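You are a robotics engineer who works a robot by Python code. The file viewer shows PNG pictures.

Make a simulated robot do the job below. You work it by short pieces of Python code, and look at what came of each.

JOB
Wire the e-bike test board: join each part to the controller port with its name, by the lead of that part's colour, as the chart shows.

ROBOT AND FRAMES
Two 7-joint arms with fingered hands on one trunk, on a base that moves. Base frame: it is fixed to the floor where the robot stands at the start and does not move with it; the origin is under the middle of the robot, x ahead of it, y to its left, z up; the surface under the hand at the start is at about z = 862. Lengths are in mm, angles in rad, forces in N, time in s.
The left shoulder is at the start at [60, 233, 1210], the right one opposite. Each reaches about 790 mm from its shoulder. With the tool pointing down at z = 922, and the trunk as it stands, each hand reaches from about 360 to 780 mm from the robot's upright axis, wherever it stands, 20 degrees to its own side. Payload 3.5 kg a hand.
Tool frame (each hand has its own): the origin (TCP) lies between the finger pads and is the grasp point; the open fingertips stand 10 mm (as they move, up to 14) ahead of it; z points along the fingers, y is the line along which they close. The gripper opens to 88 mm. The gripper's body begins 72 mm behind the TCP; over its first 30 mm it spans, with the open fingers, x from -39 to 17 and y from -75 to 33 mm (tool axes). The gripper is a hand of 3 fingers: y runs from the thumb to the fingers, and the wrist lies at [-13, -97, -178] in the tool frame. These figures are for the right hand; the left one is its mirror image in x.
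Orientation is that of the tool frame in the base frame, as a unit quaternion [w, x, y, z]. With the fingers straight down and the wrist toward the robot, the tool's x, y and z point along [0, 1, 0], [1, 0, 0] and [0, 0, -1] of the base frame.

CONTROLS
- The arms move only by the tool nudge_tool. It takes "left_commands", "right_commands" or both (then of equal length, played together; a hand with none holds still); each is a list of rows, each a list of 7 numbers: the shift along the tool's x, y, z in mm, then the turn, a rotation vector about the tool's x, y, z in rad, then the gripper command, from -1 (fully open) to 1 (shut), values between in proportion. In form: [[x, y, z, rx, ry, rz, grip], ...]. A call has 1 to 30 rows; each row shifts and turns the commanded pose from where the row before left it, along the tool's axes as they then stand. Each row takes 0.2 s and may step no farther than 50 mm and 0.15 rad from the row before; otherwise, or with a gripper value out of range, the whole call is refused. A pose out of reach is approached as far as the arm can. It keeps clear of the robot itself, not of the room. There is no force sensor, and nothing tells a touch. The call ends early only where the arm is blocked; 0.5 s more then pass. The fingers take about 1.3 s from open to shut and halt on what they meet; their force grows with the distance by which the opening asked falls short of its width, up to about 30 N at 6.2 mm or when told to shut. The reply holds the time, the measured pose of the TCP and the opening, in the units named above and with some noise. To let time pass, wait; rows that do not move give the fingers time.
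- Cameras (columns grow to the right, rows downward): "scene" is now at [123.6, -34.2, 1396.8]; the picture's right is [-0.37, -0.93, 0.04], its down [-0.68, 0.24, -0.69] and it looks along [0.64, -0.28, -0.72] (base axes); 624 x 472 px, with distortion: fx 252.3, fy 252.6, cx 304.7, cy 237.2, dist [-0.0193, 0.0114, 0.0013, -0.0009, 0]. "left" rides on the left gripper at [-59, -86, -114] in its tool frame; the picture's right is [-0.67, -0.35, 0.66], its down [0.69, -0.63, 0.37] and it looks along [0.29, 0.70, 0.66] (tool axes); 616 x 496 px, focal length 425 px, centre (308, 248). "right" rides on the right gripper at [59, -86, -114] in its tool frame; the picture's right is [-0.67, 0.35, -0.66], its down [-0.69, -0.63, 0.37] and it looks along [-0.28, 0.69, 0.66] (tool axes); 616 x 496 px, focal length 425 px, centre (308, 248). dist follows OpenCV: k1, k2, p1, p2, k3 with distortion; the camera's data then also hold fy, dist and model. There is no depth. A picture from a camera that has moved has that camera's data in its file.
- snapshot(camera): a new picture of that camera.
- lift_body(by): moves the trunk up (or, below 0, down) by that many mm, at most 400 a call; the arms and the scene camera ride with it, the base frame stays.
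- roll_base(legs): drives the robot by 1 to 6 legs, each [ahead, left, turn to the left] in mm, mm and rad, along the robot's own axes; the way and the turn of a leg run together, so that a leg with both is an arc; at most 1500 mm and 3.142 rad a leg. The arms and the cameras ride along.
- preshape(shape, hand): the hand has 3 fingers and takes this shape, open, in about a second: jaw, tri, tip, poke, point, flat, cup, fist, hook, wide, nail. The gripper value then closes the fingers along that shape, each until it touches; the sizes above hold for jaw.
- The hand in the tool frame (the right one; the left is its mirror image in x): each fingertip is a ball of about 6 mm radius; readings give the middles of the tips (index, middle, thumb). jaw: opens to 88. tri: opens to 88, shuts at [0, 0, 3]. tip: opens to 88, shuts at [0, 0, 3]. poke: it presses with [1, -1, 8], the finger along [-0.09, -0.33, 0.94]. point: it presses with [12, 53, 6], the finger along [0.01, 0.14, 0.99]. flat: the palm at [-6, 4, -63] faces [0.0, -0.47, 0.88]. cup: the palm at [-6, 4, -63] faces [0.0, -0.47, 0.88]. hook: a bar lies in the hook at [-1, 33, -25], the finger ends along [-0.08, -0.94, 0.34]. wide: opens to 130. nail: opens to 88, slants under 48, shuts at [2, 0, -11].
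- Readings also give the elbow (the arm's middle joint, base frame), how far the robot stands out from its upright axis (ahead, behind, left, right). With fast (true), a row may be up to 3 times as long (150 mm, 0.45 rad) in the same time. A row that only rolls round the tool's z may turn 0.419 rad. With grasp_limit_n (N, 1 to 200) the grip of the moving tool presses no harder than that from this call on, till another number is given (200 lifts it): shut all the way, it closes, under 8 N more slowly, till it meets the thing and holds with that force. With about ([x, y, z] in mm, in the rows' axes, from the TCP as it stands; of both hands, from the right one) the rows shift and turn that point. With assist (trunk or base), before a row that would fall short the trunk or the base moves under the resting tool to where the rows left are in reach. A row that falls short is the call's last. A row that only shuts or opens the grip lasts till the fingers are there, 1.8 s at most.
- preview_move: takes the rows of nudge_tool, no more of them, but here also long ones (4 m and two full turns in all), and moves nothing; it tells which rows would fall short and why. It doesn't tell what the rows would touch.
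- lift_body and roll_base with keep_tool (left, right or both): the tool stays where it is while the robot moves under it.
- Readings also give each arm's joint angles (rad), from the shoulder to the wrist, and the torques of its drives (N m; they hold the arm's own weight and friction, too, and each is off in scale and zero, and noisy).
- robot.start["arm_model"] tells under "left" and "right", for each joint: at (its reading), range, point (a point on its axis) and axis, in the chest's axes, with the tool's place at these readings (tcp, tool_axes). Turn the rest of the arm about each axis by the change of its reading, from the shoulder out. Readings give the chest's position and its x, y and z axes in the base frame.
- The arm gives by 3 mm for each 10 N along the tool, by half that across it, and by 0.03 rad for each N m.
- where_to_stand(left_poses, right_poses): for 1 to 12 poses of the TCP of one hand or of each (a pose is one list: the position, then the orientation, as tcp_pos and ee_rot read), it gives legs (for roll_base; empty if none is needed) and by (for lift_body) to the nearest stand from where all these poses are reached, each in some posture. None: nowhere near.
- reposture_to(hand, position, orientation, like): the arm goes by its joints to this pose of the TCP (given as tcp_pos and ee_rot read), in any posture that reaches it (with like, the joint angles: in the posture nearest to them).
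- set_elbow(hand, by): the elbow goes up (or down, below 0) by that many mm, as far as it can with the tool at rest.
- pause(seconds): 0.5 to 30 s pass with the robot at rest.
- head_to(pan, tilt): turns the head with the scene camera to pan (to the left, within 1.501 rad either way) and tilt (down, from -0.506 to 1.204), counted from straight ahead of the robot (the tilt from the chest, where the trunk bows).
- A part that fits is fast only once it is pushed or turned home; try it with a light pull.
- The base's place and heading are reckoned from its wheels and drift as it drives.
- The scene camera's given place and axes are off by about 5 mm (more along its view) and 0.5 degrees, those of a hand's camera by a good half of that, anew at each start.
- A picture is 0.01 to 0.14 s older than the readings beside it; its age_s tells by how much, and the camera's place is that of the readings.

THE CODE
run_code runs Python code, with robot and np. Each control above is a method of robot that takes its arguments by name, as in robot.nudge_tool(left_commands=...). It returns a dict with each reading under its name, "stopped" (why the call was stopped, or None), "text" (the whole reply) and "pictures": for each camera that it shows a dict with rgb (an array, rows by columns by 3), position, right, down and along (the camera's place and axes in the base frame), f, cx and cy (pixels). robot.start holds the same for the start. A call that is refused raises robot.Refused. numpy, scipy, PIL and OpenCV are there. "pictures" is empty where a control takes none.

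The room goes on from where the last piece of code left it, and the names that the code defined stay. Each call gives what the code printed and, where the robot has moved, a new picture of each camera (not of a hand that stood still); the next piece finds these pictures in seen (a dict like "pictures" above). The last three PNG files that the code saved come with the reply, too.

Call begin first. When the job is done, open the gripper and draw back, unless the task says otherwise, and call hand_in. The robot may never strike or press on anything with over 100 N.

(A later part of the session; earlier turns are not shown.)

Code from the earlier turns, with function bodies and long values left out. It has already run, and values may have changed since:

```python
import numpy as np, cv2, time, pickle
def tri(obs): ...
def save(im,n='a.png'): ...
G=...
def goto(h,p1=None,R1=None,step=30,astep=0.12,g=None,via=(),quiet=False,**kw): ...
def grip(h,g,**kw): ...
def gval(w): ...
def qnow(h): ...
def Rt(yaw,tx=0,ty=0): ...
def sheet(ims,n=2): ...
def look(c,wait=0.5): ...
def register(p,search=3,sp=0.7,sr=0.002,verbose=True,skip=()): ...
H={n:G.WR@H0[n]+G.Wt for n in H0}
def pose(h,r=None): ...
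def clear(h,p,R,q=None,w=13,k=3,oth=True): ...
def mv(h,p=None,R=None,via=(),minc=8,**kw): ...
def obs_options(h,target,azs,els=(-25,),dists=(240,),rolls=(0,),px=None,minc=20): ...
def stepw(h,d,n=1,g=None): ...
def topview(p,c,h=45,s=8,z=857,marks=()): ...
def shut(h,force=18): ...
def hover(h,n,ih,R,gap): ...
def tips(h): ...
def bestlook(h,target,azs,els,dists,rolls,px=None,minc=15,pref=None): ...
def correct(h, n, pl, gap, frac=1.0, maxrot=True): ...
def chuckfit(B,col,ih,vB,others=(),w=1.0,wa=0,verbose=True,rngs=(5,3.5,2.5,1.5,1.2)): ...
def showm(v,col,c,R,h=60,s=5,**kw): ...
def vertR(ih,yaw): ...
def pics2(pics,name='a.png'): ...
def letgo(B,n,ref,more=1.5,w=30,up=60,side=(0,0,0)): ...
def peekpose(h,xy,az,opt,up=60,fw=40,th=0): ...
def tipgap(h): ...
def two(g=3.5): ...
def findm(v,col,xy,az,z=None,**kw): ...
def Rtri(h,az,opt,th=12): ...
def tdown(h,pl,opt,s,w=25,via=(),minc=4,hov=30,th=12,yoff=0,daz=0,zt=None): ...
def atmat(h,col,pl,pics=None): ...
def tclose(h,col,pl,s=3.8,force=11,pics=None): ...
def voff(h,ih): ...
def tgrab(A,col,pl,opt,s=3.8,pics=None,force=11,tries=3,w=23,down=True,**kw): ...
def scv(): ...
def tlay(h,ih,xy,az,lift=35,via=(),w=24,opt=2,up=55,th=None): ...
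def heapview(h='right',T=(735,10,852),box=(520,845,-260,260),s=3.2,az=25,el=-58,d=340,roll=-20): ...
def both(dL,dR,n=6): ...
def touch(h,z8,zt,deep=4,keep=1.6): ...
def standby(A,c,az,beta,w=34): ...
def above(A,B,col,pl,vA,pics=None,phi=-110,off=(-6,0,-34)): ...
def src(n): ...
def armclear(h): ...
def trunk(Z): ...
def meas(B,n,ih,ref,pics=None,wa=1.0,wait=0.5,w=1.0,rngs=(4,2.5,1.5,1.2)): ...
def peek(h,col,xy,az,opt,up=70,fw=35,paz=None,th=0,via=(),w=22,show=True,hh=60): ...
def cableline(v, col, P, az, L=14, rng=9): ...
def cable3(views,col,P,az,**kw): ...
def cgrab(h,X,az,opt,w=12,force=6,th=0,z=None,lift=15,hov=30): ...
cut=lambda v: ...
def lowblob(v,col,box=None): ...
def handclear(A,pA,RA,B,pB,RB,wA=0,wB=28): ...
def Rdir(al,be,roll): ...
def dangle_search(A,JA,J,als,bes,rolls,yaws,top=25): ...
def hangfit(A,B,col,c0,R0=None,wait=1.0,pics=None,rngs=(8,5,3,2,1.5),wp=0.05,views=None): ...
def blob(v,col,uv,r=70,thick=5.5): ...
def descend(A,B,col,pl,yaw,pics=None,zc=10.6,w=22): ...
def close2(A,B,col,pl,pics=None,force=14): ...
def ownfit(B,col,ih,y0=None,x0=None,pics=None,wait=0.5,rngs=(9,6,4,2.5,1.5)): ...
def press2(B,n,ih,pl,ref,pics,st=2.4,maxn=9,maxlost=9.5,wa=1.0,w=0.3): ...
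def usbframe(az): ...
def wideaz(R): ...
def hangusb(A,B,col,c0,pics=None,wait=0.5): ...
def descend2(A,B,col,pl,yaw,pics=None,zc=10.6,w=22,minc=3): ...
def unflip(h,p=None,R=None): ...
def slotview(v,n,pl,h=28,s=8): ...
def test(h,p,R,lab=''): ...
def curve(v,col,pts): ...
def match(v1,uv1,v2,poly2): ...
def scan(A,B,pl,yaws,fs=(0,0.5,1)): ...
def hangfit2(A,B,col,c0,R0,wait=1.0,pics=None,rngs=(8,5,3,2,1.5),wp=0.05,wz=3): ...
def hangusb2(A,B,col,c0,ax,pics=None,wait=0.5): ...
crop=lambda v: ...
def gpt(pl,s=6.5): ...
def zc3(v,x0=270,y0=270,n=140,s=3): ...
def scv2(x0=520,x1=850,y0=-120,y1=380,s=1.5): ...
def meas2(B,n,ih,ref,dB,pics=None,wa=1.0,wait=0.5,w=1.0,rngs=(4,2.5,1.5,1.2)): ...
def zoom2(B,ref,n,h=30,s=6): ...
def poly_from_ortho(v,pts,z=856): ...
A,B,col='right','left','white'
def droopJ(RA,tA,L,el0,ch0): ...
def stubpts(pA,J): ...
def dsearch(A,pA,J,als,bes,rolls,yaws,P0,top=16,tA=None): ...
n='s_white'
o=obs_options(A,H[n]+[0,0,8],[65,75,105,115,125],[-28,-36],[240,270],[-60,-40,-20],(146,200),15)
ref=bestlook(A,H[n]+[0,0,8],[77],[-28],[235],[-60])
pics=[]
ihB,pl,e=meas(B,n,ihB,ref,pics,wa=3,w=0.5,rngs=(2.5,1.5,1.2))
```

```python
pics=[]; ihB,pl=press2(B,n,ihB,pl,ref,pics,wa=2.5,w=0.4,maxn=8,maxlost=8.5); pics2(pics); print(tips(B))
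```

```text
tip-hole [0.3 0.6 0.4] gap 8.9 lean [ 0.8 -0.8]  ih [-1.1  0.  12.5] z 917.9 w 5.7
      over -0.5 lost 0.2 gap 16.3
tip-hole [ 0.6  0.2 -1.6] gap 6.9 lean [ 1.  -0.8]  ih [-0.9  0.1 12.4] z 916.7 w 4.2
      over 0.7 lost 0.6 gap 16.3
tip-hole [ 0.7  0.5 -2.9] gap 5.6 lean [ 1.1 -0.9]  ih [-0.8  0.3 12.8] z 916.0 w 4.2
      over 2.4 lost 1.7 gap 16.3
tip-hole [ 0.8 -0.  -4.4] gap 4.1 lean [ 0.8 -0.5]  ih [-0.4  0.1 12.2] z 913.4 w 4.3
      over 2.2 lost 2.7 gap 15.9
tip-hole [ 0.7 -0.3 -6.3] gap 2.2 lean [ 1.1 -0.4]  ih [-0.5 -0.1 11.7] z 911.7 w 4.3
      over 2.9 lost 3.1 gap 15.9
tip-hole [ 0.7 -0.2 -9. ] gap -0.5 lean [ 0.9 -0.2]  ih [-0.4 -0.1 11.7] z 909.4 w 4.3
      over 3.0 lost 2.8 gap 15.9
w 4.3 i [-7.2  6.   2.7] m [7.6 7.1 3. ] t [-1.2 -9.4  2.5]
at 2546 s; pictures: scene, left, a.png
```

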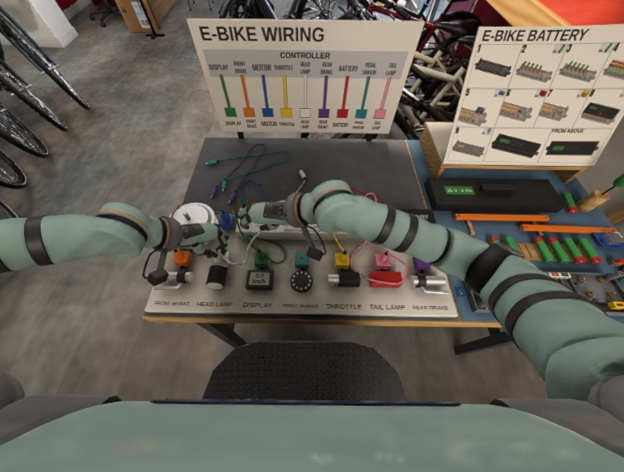

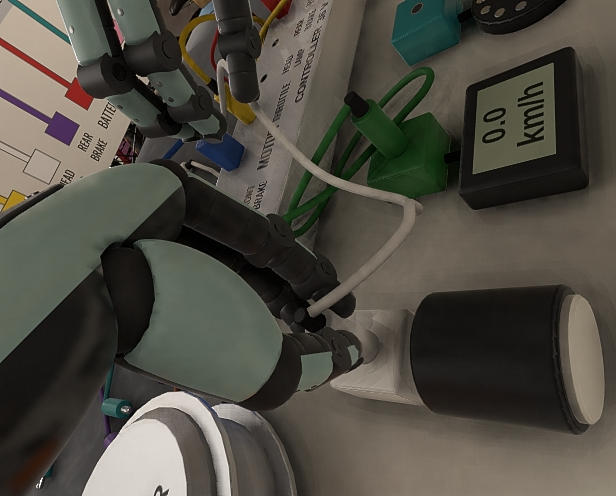

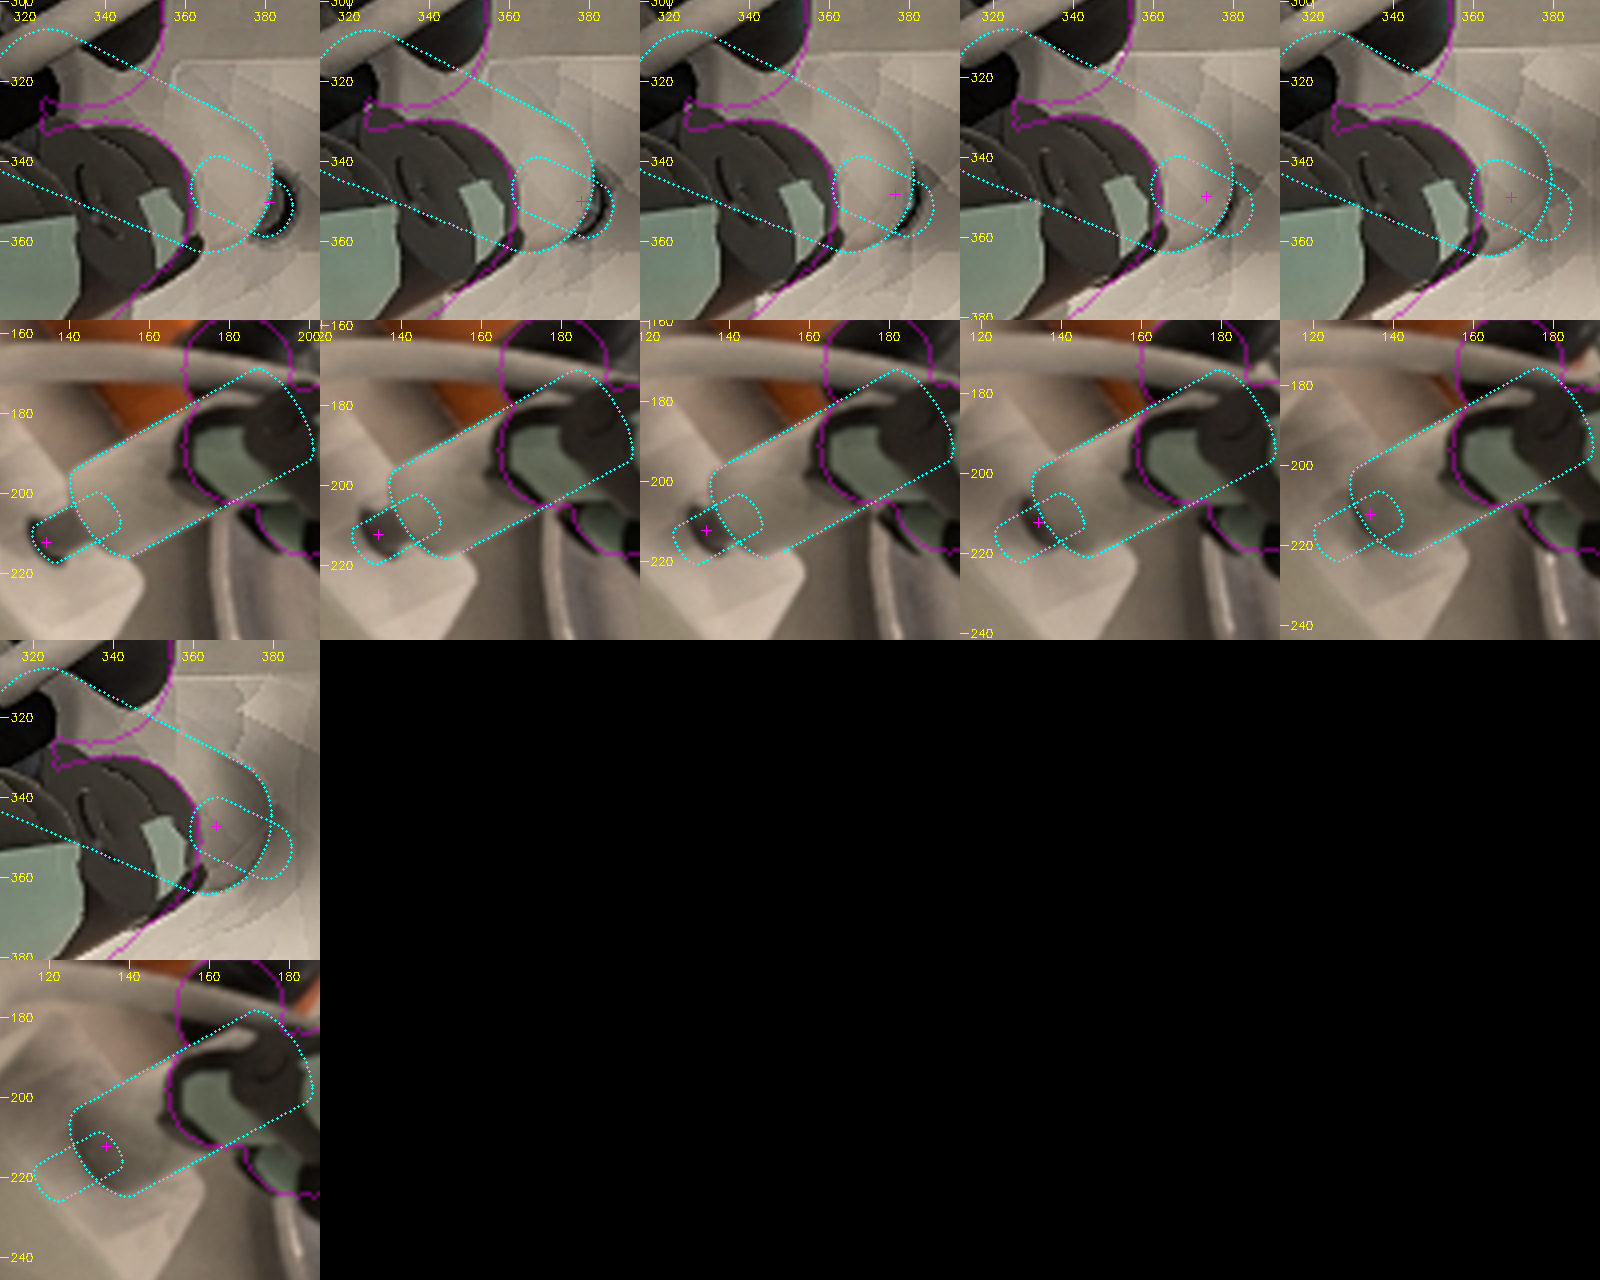

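```python
z1=pose(B)[0][2]; stepw(B,[0,0,-2.4],2); ihB,pl,e=meas(B,n,ihB,ref,None,wa=2.5,w=0.4); G.over+=2.4-(z1-pose(B)[0][2]); print(G.over)
ims=letgo(B,n,ref,more=1.0,w=26,side=(15,0,0),up=80); save(sheet(ims),'a.png'); save(sheet(zoom2(B,ref,n,h=45,s=5)),'b.png')
```

```text
tip-hole [ 0.9  0.  -9.3] gap -0.8 lean [ 1.  -0.6]  ih [-0.6 -0.1 11. ] z 908.9 w 4.3
4.9000000000000234
white c [362.93 190.59 898.  ] axis [0.002, -0.002, -1.0] az -36.4 n [(87, 127), (76, 107)] mad 0.40 
s_white seat gap 0.19
at 2553 s; pictures: scene, left, a.png, b.png
```

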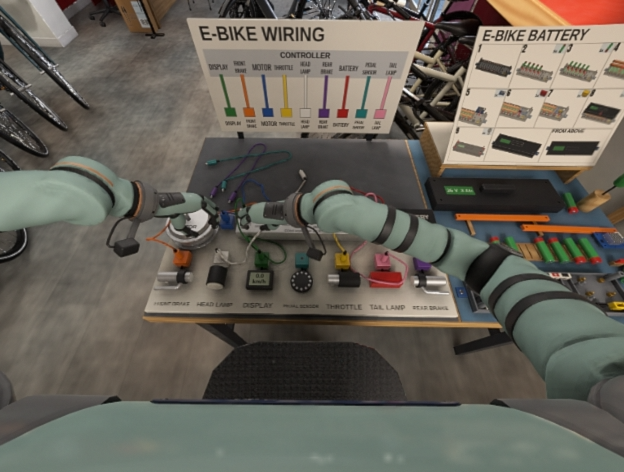

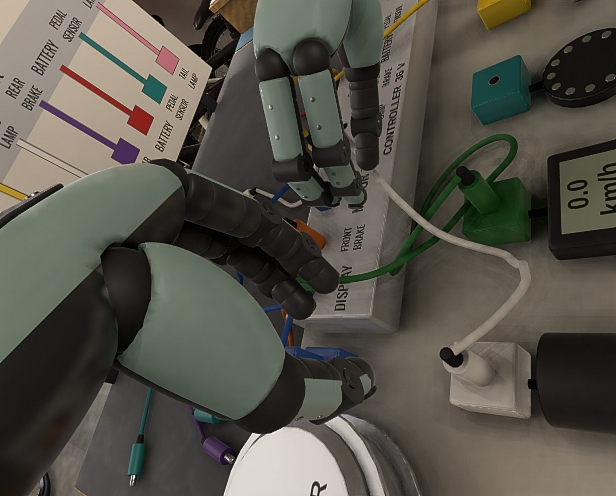

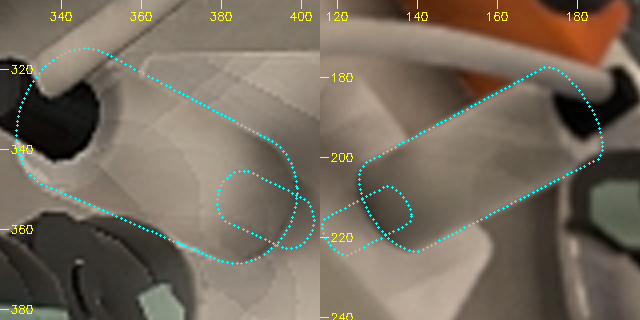

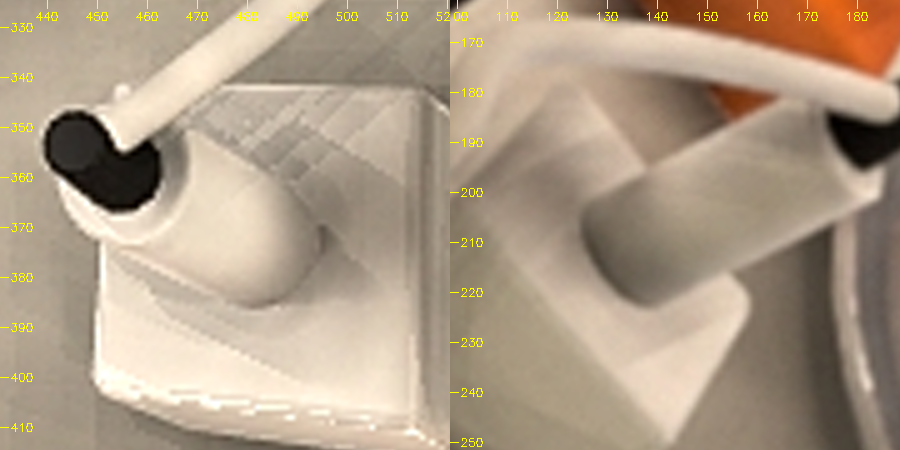

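```python
p,R=pose('left'); goto('left',p+[40,30,70],R,step=12,quiet=True); p,R=pose('right'); goto('right',p+[20,-30,70],R,step=12,quiet=True)
mv('right',[580,-40,1020],Rt(45),quiet=True); trunk(1160)
mv('left',[600,110,1000],Rt(-40),quiet=True)
vA=register(look('right'),verbose=False); vB=register(look('left',0),verbose=False)
```

```text
trunk [   9.  -11. 1159.] (259.9, 'arm13', 'rel_s_orange') (186.8, 'arm3', 'parts')
at 2566 s; pictures: scene, right, left
```

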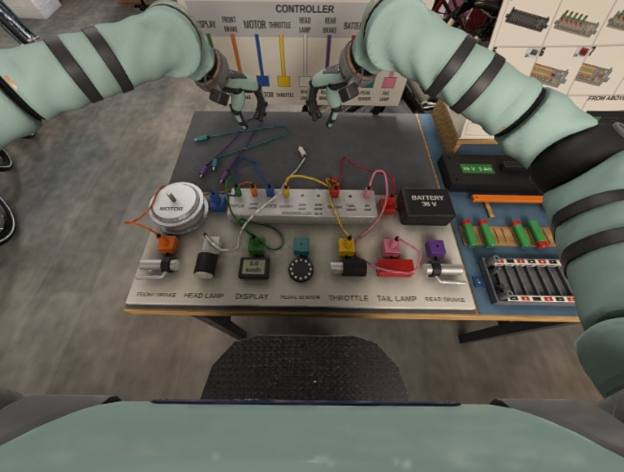

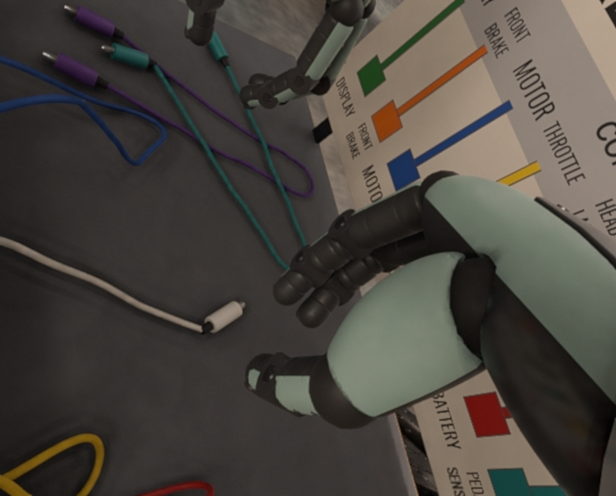

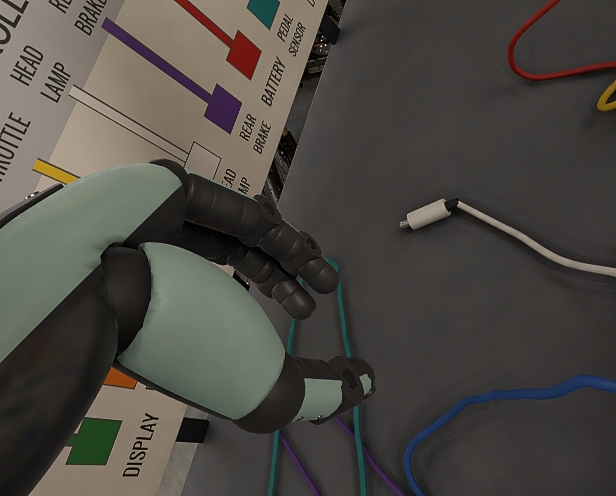

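```python
Jw,e=tri([(vA,np.array([203,329.])),(vB,np.array([457,204.]))]); print(Jw,e)
wp=[(457,204),(480,215),(500,226),(520,237),(545,254),(570,263),(615,272)]
for uv in ((175,320),(150,310),(130,300),(110,289),(85,277),(60,267),(30,253)):
    r=match(vA,np.array(uv,float),vB,wp); print(r[1].round(1),round(r[0],1),round(np.linalg.norm(r[1]-Jw)))
```

```text
[643.49  -3.9  852.16] [array([ 1. , -0.2]), array([1. , 0.2])]
[623.2   5.3 848.9] 0.0 23
[606.1  14.2 847.7] 0.1 42
[592.9  22.  848.1] 0.3 57
[579.6  29.7 849.8] 0.1 72
[562.6  36.  856.4] 0.0 90
[547.1  40.3 862.8] 0.2 107
[536.8  44.7 874. ] 24.1 119
at 2566 s; pictures: none, as the robot has not moved
```

```python
A,B,col='right','left','white'
mv(B,[590,190,1030],Rt(-55),quiet=True); grip(A,gval(13))
p,R=peekpose(A,(578,30),332,2,up=50,fw=25,th=0); mv(A,p,R,quiet=True,minc=5); v2=register(look(A),verbose=False); v1=register(look(B,0),verbose=False)
save(sheet([topview(x,[590,22],50,6,857,[]) for x in (vA,v2,v1)],3),'a.png')
for P in ([592,22,854],[577,30,857],[565,35,861]):
    try: cable3([v2,v1],'white',P,332,L=7)
    except Exception as ex: print(ex)
```

```text
cable [591.5  21.  855.9] dir [ 0.83 -0.55 -0.07] az -34 angle 51
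cable [577.   30.  857.5] dir [ 0.87 -0.46 -0.15] az -28 angle 55
cable [565.1  35.2 860.2] dir [ 0.91 -0.32 -0.26] az -19 angle 61
at 2570 s; pictures: scene, right, left, a.png
```

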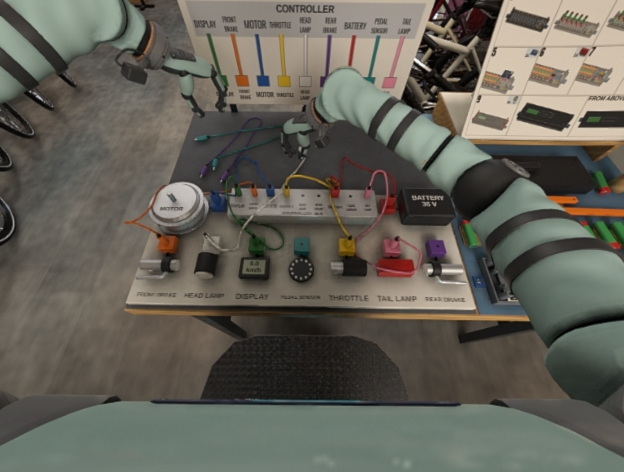

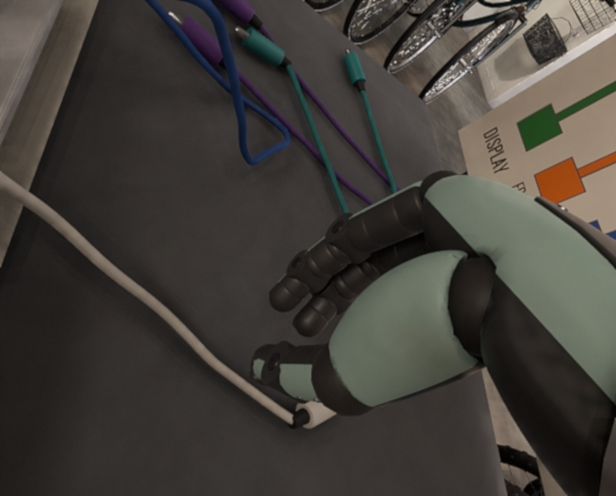

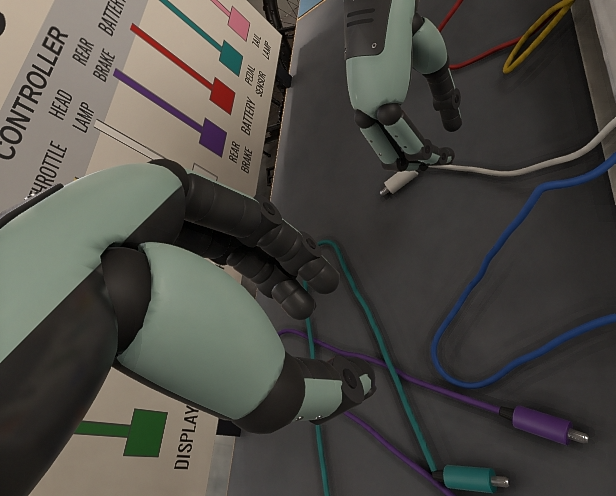

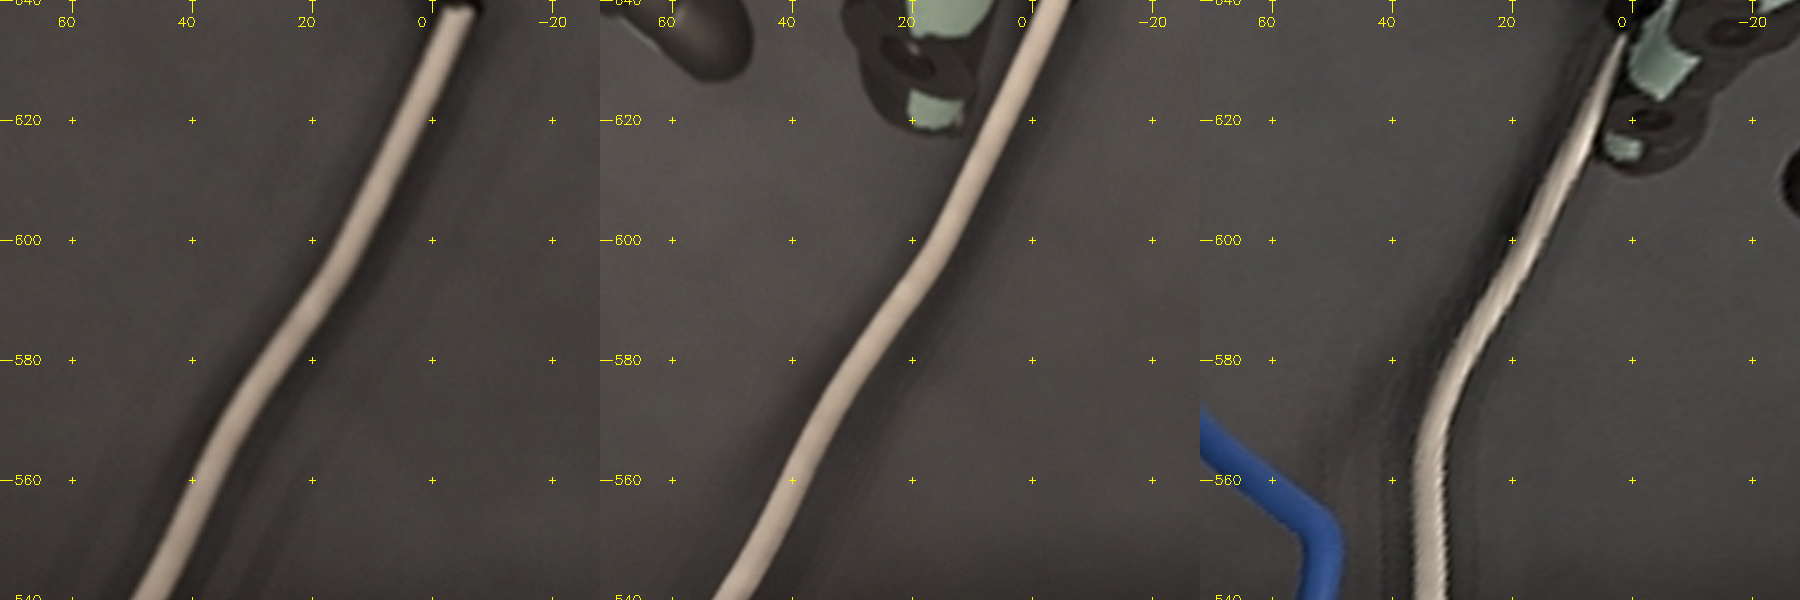

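```python
cgrab(A,[580.5,27.8,857],330,2,w=13,force=5,th=0,lift=18)
```

```text
touch at 860.8 over 4.1 now 860.9
   down err [0.12 0.15 0.3 ] [ 1.2   0.39 -0.94  1.19  1.47 -1.11  0.12]
width 0.0 [[7.8, 1.6, 3.5], [-7.3, 1.9, 4.7], [-0.3, -6.1, 3.4]]
w 0.0 i [7.8 1.6 3.5] m [-6.2  2.6  5.4] t [ 0.3 -5.7  3.8]
at 2579 s; pictures: scene, right, b.png
```

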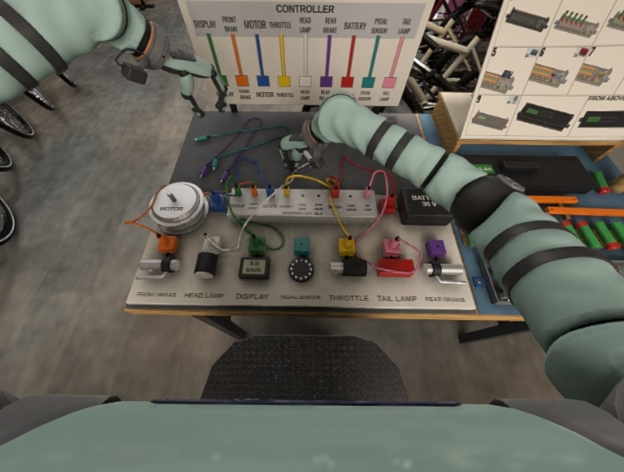

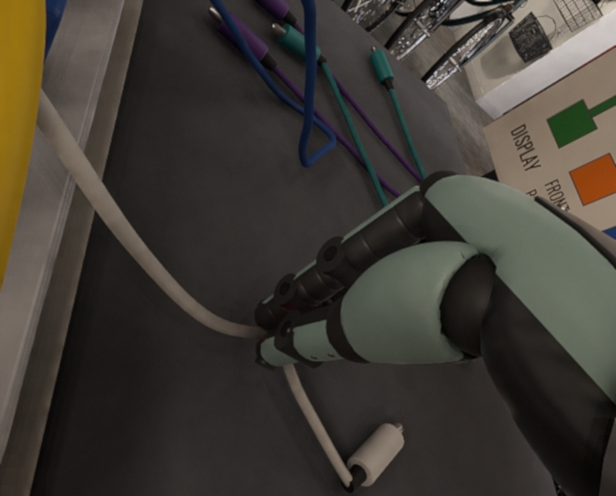

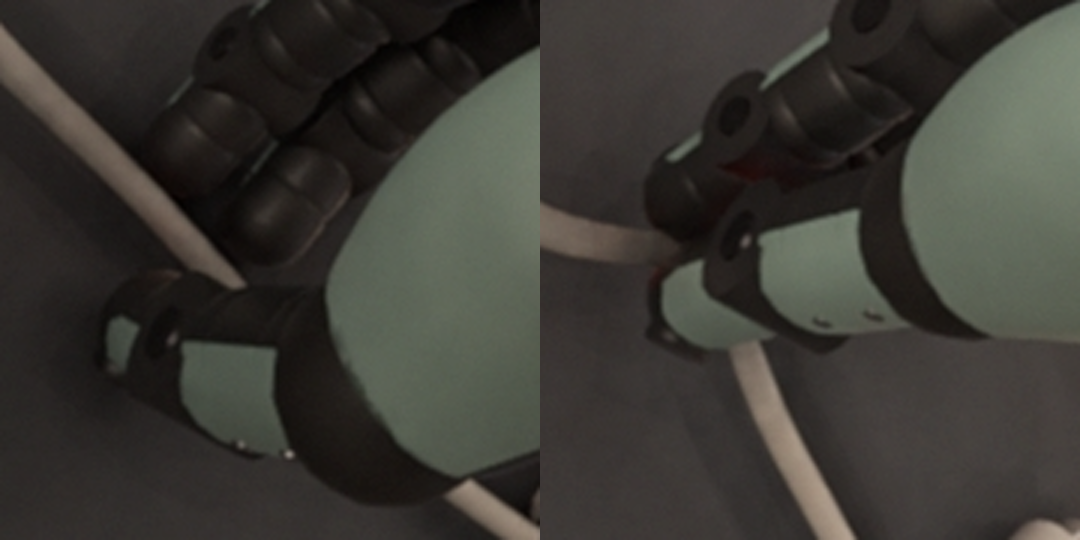

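```python
p,R=pose(A); goto(A,p+[-5,5,90],R,step=10,quiet=True); trunk(1180)
grip(B,gval(30)); mv(B,[590,145,1035],Rt(-70),quiet=True)
mv(A,[525,35,1050],Rdir(55,64,-52),step=10,astep=0.05)
vB=register(look(B,1.5),verbose=False); vA=register(look(A,0),verbose=False); print(tips(A))
```

```text
trunk [   3.  -11. 1182.] (227.8, 'arm11', 'axle') (140.9, 'arm10', 'rel_c_pink')
right at [ 525.11   35.65 1050.4 ] err [0.11 0.65 0.4 ] ang 0.010 w 0.0
   q [ 1.2   0.51 -0.65  1.45  2.05 -1.37 -0.68] clr (52.5, 'imcp', 'left_ipip')
w 0.0 i [7.8 1.6 3.5] m [-6.2  2.6  5.4] t [ 1.3 -6.3  3.3]
at 2592 s; pictures: scene, right, left
```

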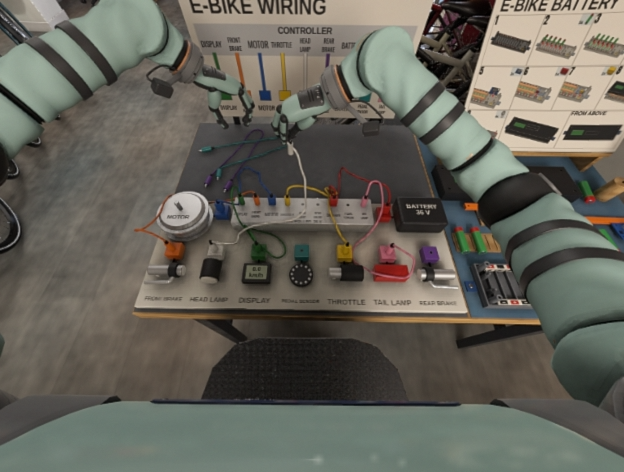

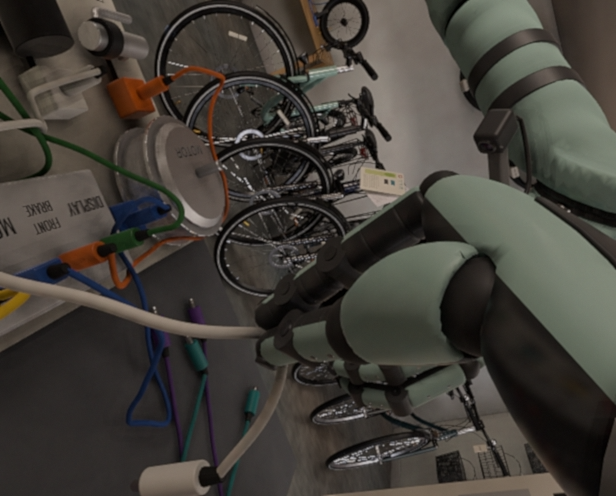

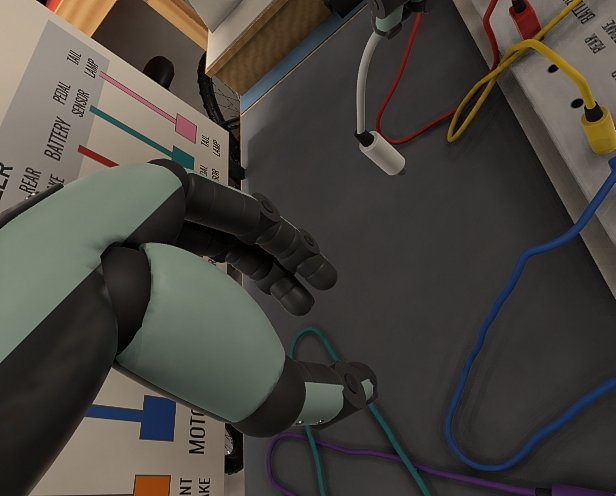

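```python
J,e=tri([(vB,np.array([359,133.])),(vA,np.array([220,474.]))]); print(J,e,pose(A)[0]); pics=[]
ih,pl=hangfit(A,B,col,J-[0,0,23],pics=pics); scan(A,B,pl,(-105,-95,-85,-75),fs=(0,)); test(B,pl[0]+[0,0,11],Rt(-92))
mv(B,pl[0]+[30,20,45],Rt(-92),quiet=True,minc=5); ih,pl=descend(A,B,col,pl,-92,pics); pics2(pics)
```

```text
[ 577.32   29.02 1001.25] [array([-0.,  0.]), array([-0., -0.])] [ 525.1    35.75 1050.3 ]
   at [576.8  28.7 978.8] [0.01, 0.01, -1.0] in B [-54.1 106.   59. ] [-0.0, -0.01, 1.0] sc [66, 66]
-105 [(18, 'tdip', 'imcp')]
-95 [(21, 'mtip', 'thenar')]
-85 [(16, 'mtip', 'thenar')]
-75 [(12, 'mtip', 'thenar')]
 left [577.  29. 990.] (0.0, array([ 1.39,  0.52, -0.92,  1.  ,  2.23, -1.56, -0.51]), [(95.8, 'itip', 'rel_c_yellow')])
hand clearance (np.float64(20.081769213370805), 'mtip', 'thenar') stub dir in B [-1.   -0.06  0.  ]
   at [575.7  28.9 977.5] [-0.03, 0.04, -1.0] in B [-1.4  2.  38.6] [-0.03, -0.04, 1.0] sc [89, 32]
   at [575.2  28.2 976.2] [-0.0, -0.01, -1.0] in B [ 0.4  0.8 10.8] [-0.0, 0.01, 1.0] sc [90, 37]
at 2601 s; pictures: scene, left, a.png
```

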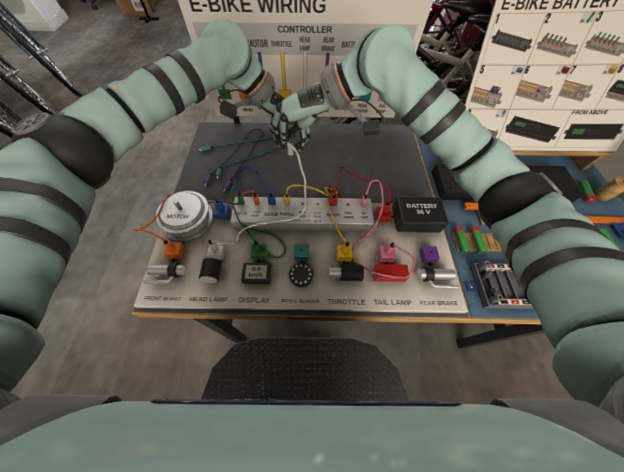

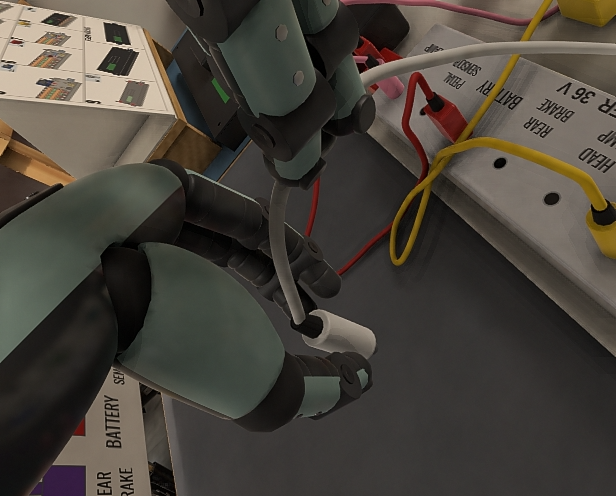

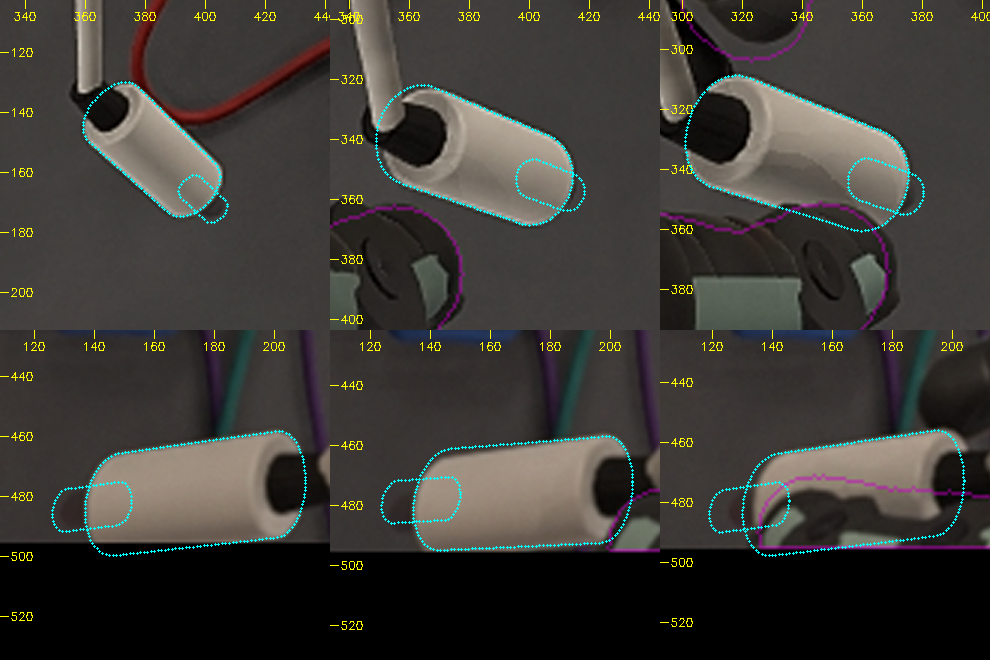

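```python
shut(B,13); print(tips(B),tipgap(B))
vB=register(look(B,0),verbose=False); ihB,pl,V=chuckfit(B,col,(np.array([0,0,10.6]),ih[1]),vB,[],w=1,wa=0.3)
g=tipgap(B)[0]; assert 14<g<19.5
grip(A,gval(20)); p,R=pose(A); goto(A,p-R[:,2]*45+[-10,-10,0],R,step=8,quiet=True); mv(A,[480,-170,1110],Rt(50),quiet=True)
n='c_white'; R=vertR(ihB,-68); test(B,hover(B,n,ihB,R,-9),R); print(clear(B,hover(B,n,ihB,R,-9),R,None,8,k=4,oth=False))
ph=hover(B,n,ihB,R,18)
mv(B,ph+[-14,-3,0],R,via=[([540,20,1025],R),([466,-3,1015],R)],minc=2,step=12,astep=0.09); print(tips(B),tipgap(B)); save(showm(V[0],col,*pl,h=55,s=4),'a.png')
```

```text
width 6.9 [[-6.4, 6.2, 2.7], [8.5, 7.0, 2.6], [-0.8, -10.5, 2.4]]
w 6.9 i [-6.4  6.2  2.7] m [8.5 7.  2.6] t [ -0.8 -10.5   2.4] (np.float64(17.1), np.float64(-1.9500000000000002))
white c [575.15  28.94 975.67] axis [-0.005, 0.097, -0.995] az 93.1 n [(47, 137)] mad 0.05 
   in B [ 0.29 -0.02 11.41] [-0.01, -0.095, 0.995] w 6.9
 left [479.   1. 921.] (0.0, array([ 1.27,  0.8 , -1.26,  1.77,  1.53, -0.84,  0.26]), [(4.5, 'tdip', 'rel_c_yellow')])
[(5.7, 'tdip', 'rel_c_yellow'), (14.0, 'ttip', 'plug_c_yellow'), (16.8, 'itip', 'ctrl'), (16.9, 'mtip', 'ctrl')]
left at [466.92  -3.64 948.9 ] err [ 1.7  -1.48  0.79] ang 0.005 w 3.0
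   q [ 1.32  0.85 -1.26  1.86  1.54 -0.86  0.35] clr (26.8, 'ttip', 'rel_c_yellow')
w 3.0 i [-6.3  5.2  4.1] m [8.  6.6 3.9] t [  0.3 -11.2   1.5] (np.float64(17.1), np.float64(-2.6499999999999995))
at 2613 s; pictures: scene, right, left, a.png
```

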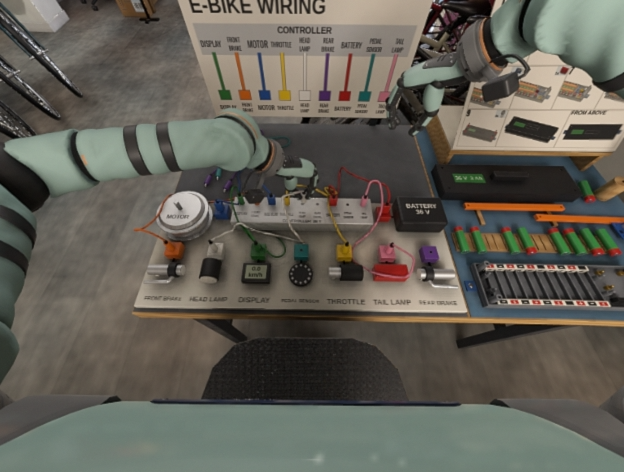

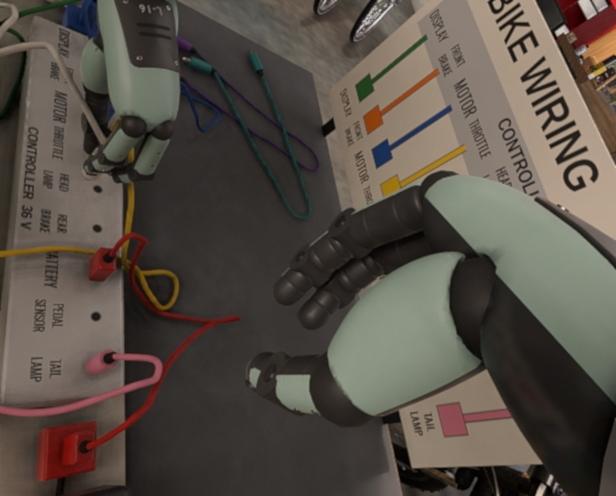

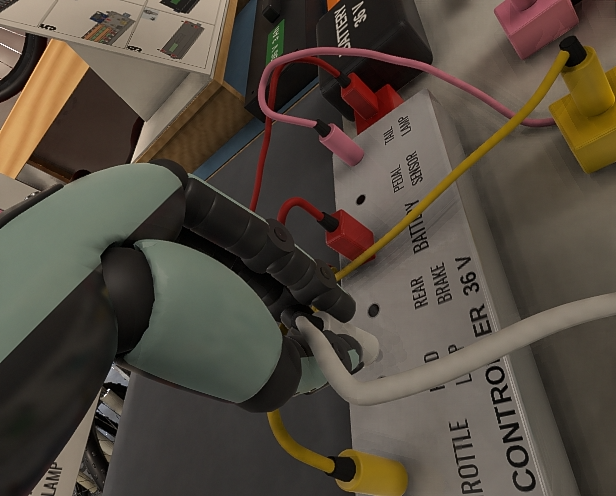

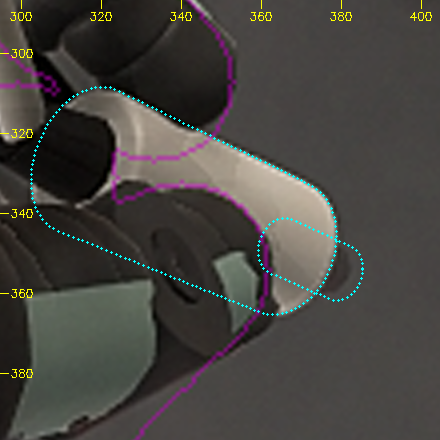

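```python
ref=bestlook(A,H[n]+[-5,0,10],[58,62],[-27],[240],[-60,-45]); pics=[]
ihB,pl,e=meas(B,n,ihB,ref,pics,wa=0.2,w=0.5,rngs=(6,4,2.5,1.5)); print(ihB[1][:,2],tips(B)); save(sheet([showm(x,col,*pl,h=50,s=6,extra=[H[n]]) for x in G.V]),'a.png')
```

```text
view (58, -27, 240, -60) [ 0.69  0.95 -0.67  2.05  1.26 -0.72 -0.06]
right reg 3 rms 0.07 d [ 0.59  0.08 -0.15] [ 0.96 -0.04 -0.73]
tip-hole [-13.   -4.1  19.3] gap 27.8 lean [ 0.3 -1.3]  ih [ 0.5 -0.9 11. ] z 948.9 w 3.0
[-0.01 -0.08  1.  ] w 3.0 i [-6.3  5.2  4.1] m [8.  6.6 3.9] t [  0.3 -11.2   1.5]
at 2616 s; pictures: scene, right, a.png
```

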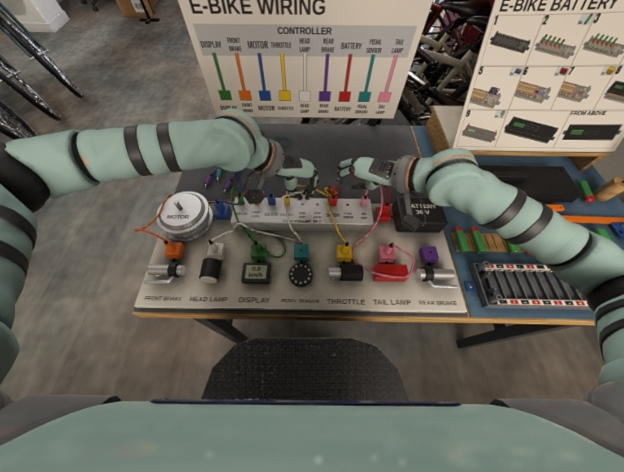

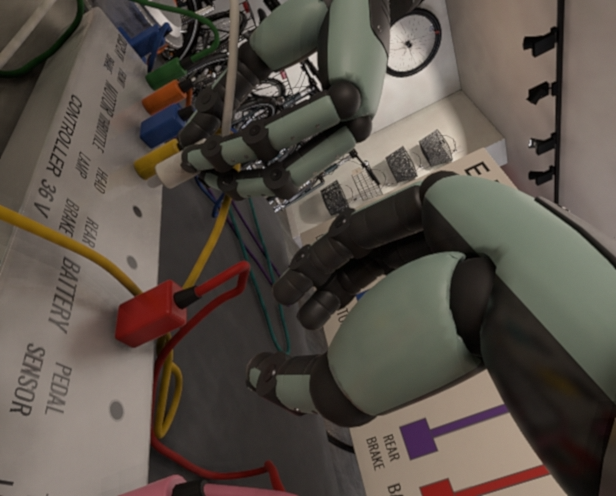

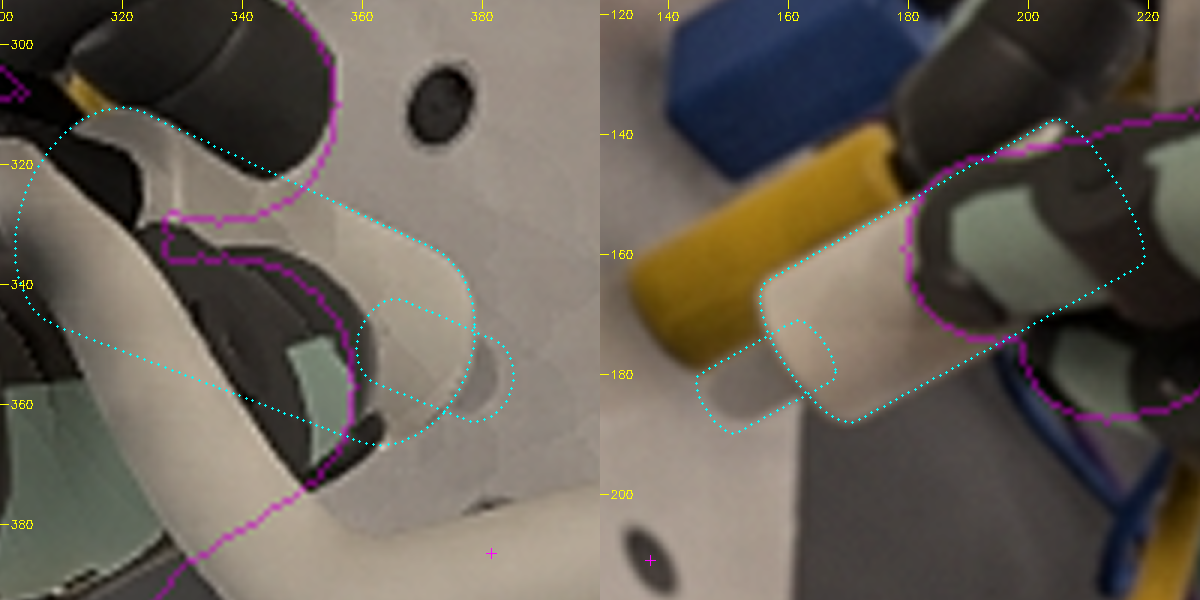

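```python
stepw(B,[0,2,6-e[2]],3); stepw(B,[-e[0],-e[1]-2,0],4); pics=[]
ihB,pl,e=meas(B,n,ihB,ref,pics,wa=0.7,w=0.5,rngs=(4,2.5,1.5))
stepw(B,[-e[0],-e[1],2.0-e[2]],2); ihB,pl,e=meas(B,n,ihB,ref,pics,wa=2,w=0.5,rngs=(2.5,1.5,1.2)); pics2(pics); save(sheet(zoom2(B,ref,n,h=30,s=8)),'b.png'); print(tips(B))
```

```text
tip-hole [-0.2  1.7  6.3] gap 14.8 lean [ 0.6 -0.8]  ih [ 0.5 -0.7 11.1] z 934.2 w 3.0
tip-hole [ 0.5 -0.5  1.8] gap 10.3 lean [ 0.6 -0.7]  ih [ 0.5 -0.7 11. ] z 930.9 w 3.0
w 3.0 i [-6.3  5.2  4.1] m [8.  6.6 3.9] t [  0.3 -11.2   1.5]
at 2620 s; pictures: scene, left, a.png, b.png
```

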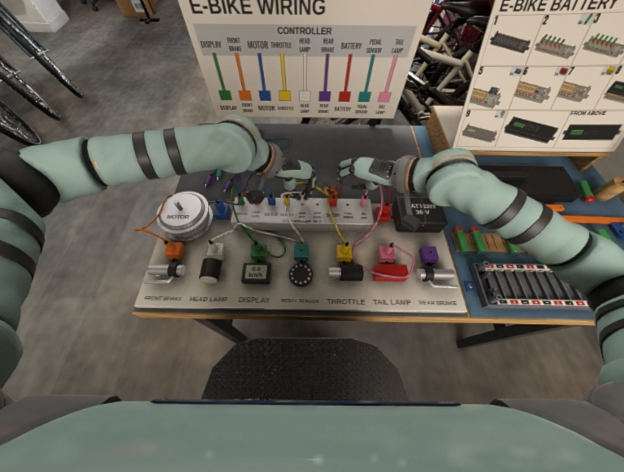

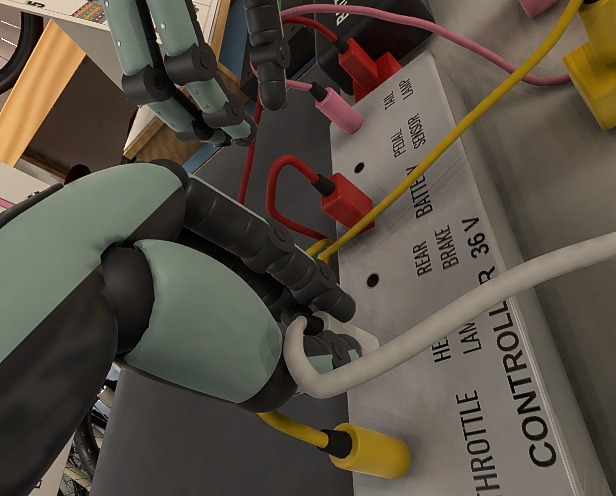

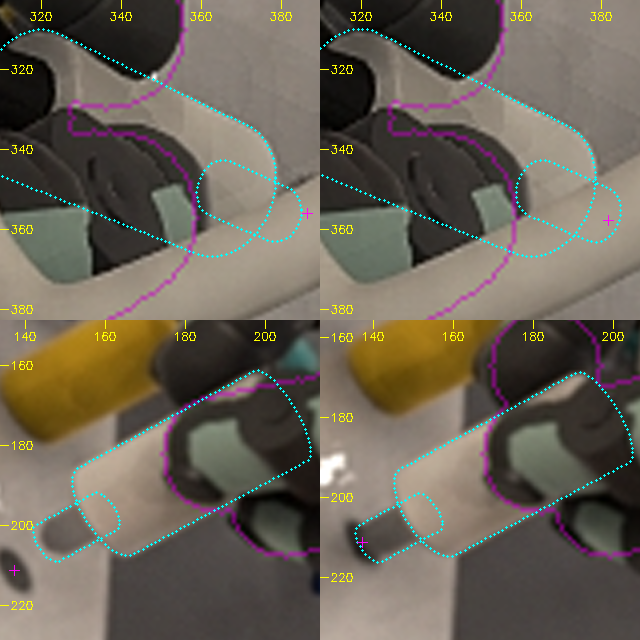

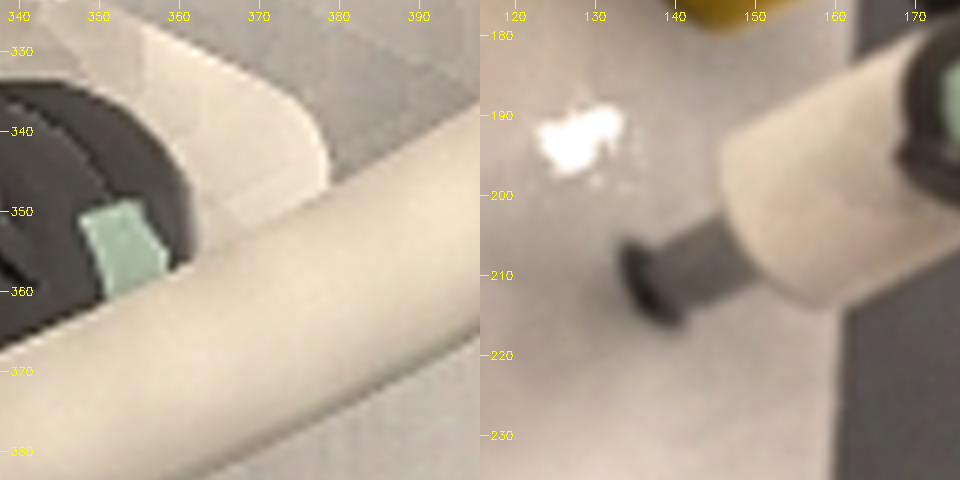

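```python
pics=[]; ihB,pl=press2(B,n,ihB,pl,ref,pics,wa=1.5,w=0.4,maxn=8,maxlost=8.5); pics2(pics); print(tips(B))
```

```text
tip-hole [-0.1  0.   0.2] gap 8.7 lean [ 0.7 -0.1]  ih [ 0.5 -0.8 10.9] z 929.0 w 3.0
      over 0.5 lost 0.8 gap 17.1
tip-hole [-0.3  0.1 -1.9] gap 6.6 lean [1.1 0.7]  ih [ 0.9  0.1 10.8] z 927.8 w 3.3
      over 1.7 lost 1.2 gap 16.6
tip-hole [-0.2  0.1 -2.8] gap 5.7 lean [0.6 1. ]  ih [ 0.5  0.  10.5] z 925.9 w 3.0
      over 2.2 lost 2.7 gap 16.6
tip-hole [-0.3 -0.1 -3.8] gap 4.7 lean [1.2 2.4]  ih [ 0.7 -0.1 10.3] z 924.4 w 3.2
      over 3.1 lost 4.0 gap 16.6
tip-hole [-0.1  0.2 -4.7] gap 3.8 lean [0.5 2.7]  ih [0.5 0.1 9.9] z 923.3 w 3.2
      over 4.4 lost 5.5 gap 16.6
tip-hole [-0.3  0.4 -8. ] gap 0.4 lean [-0.9  2.1]  ih [ 0.1 -0.   9.4] z 919.7 w 3.2
      over 3.2 lost 4.6 gap 16.6
tip-hole [-0.2  0.3 -8.2] gap 0.3 lean [-0.5  2.4]  ih [0.6 0.1 9.4] z 920.0 w 3.2
      over 5.9 lost 6.8 gap 16.5
w 3.2 i [-8.2  4.6  2.9] m [7.6 6.4 3.4] t [ -0.7 -11.    2.3]
at 2629 s; pictures: scene, left, a.png
```

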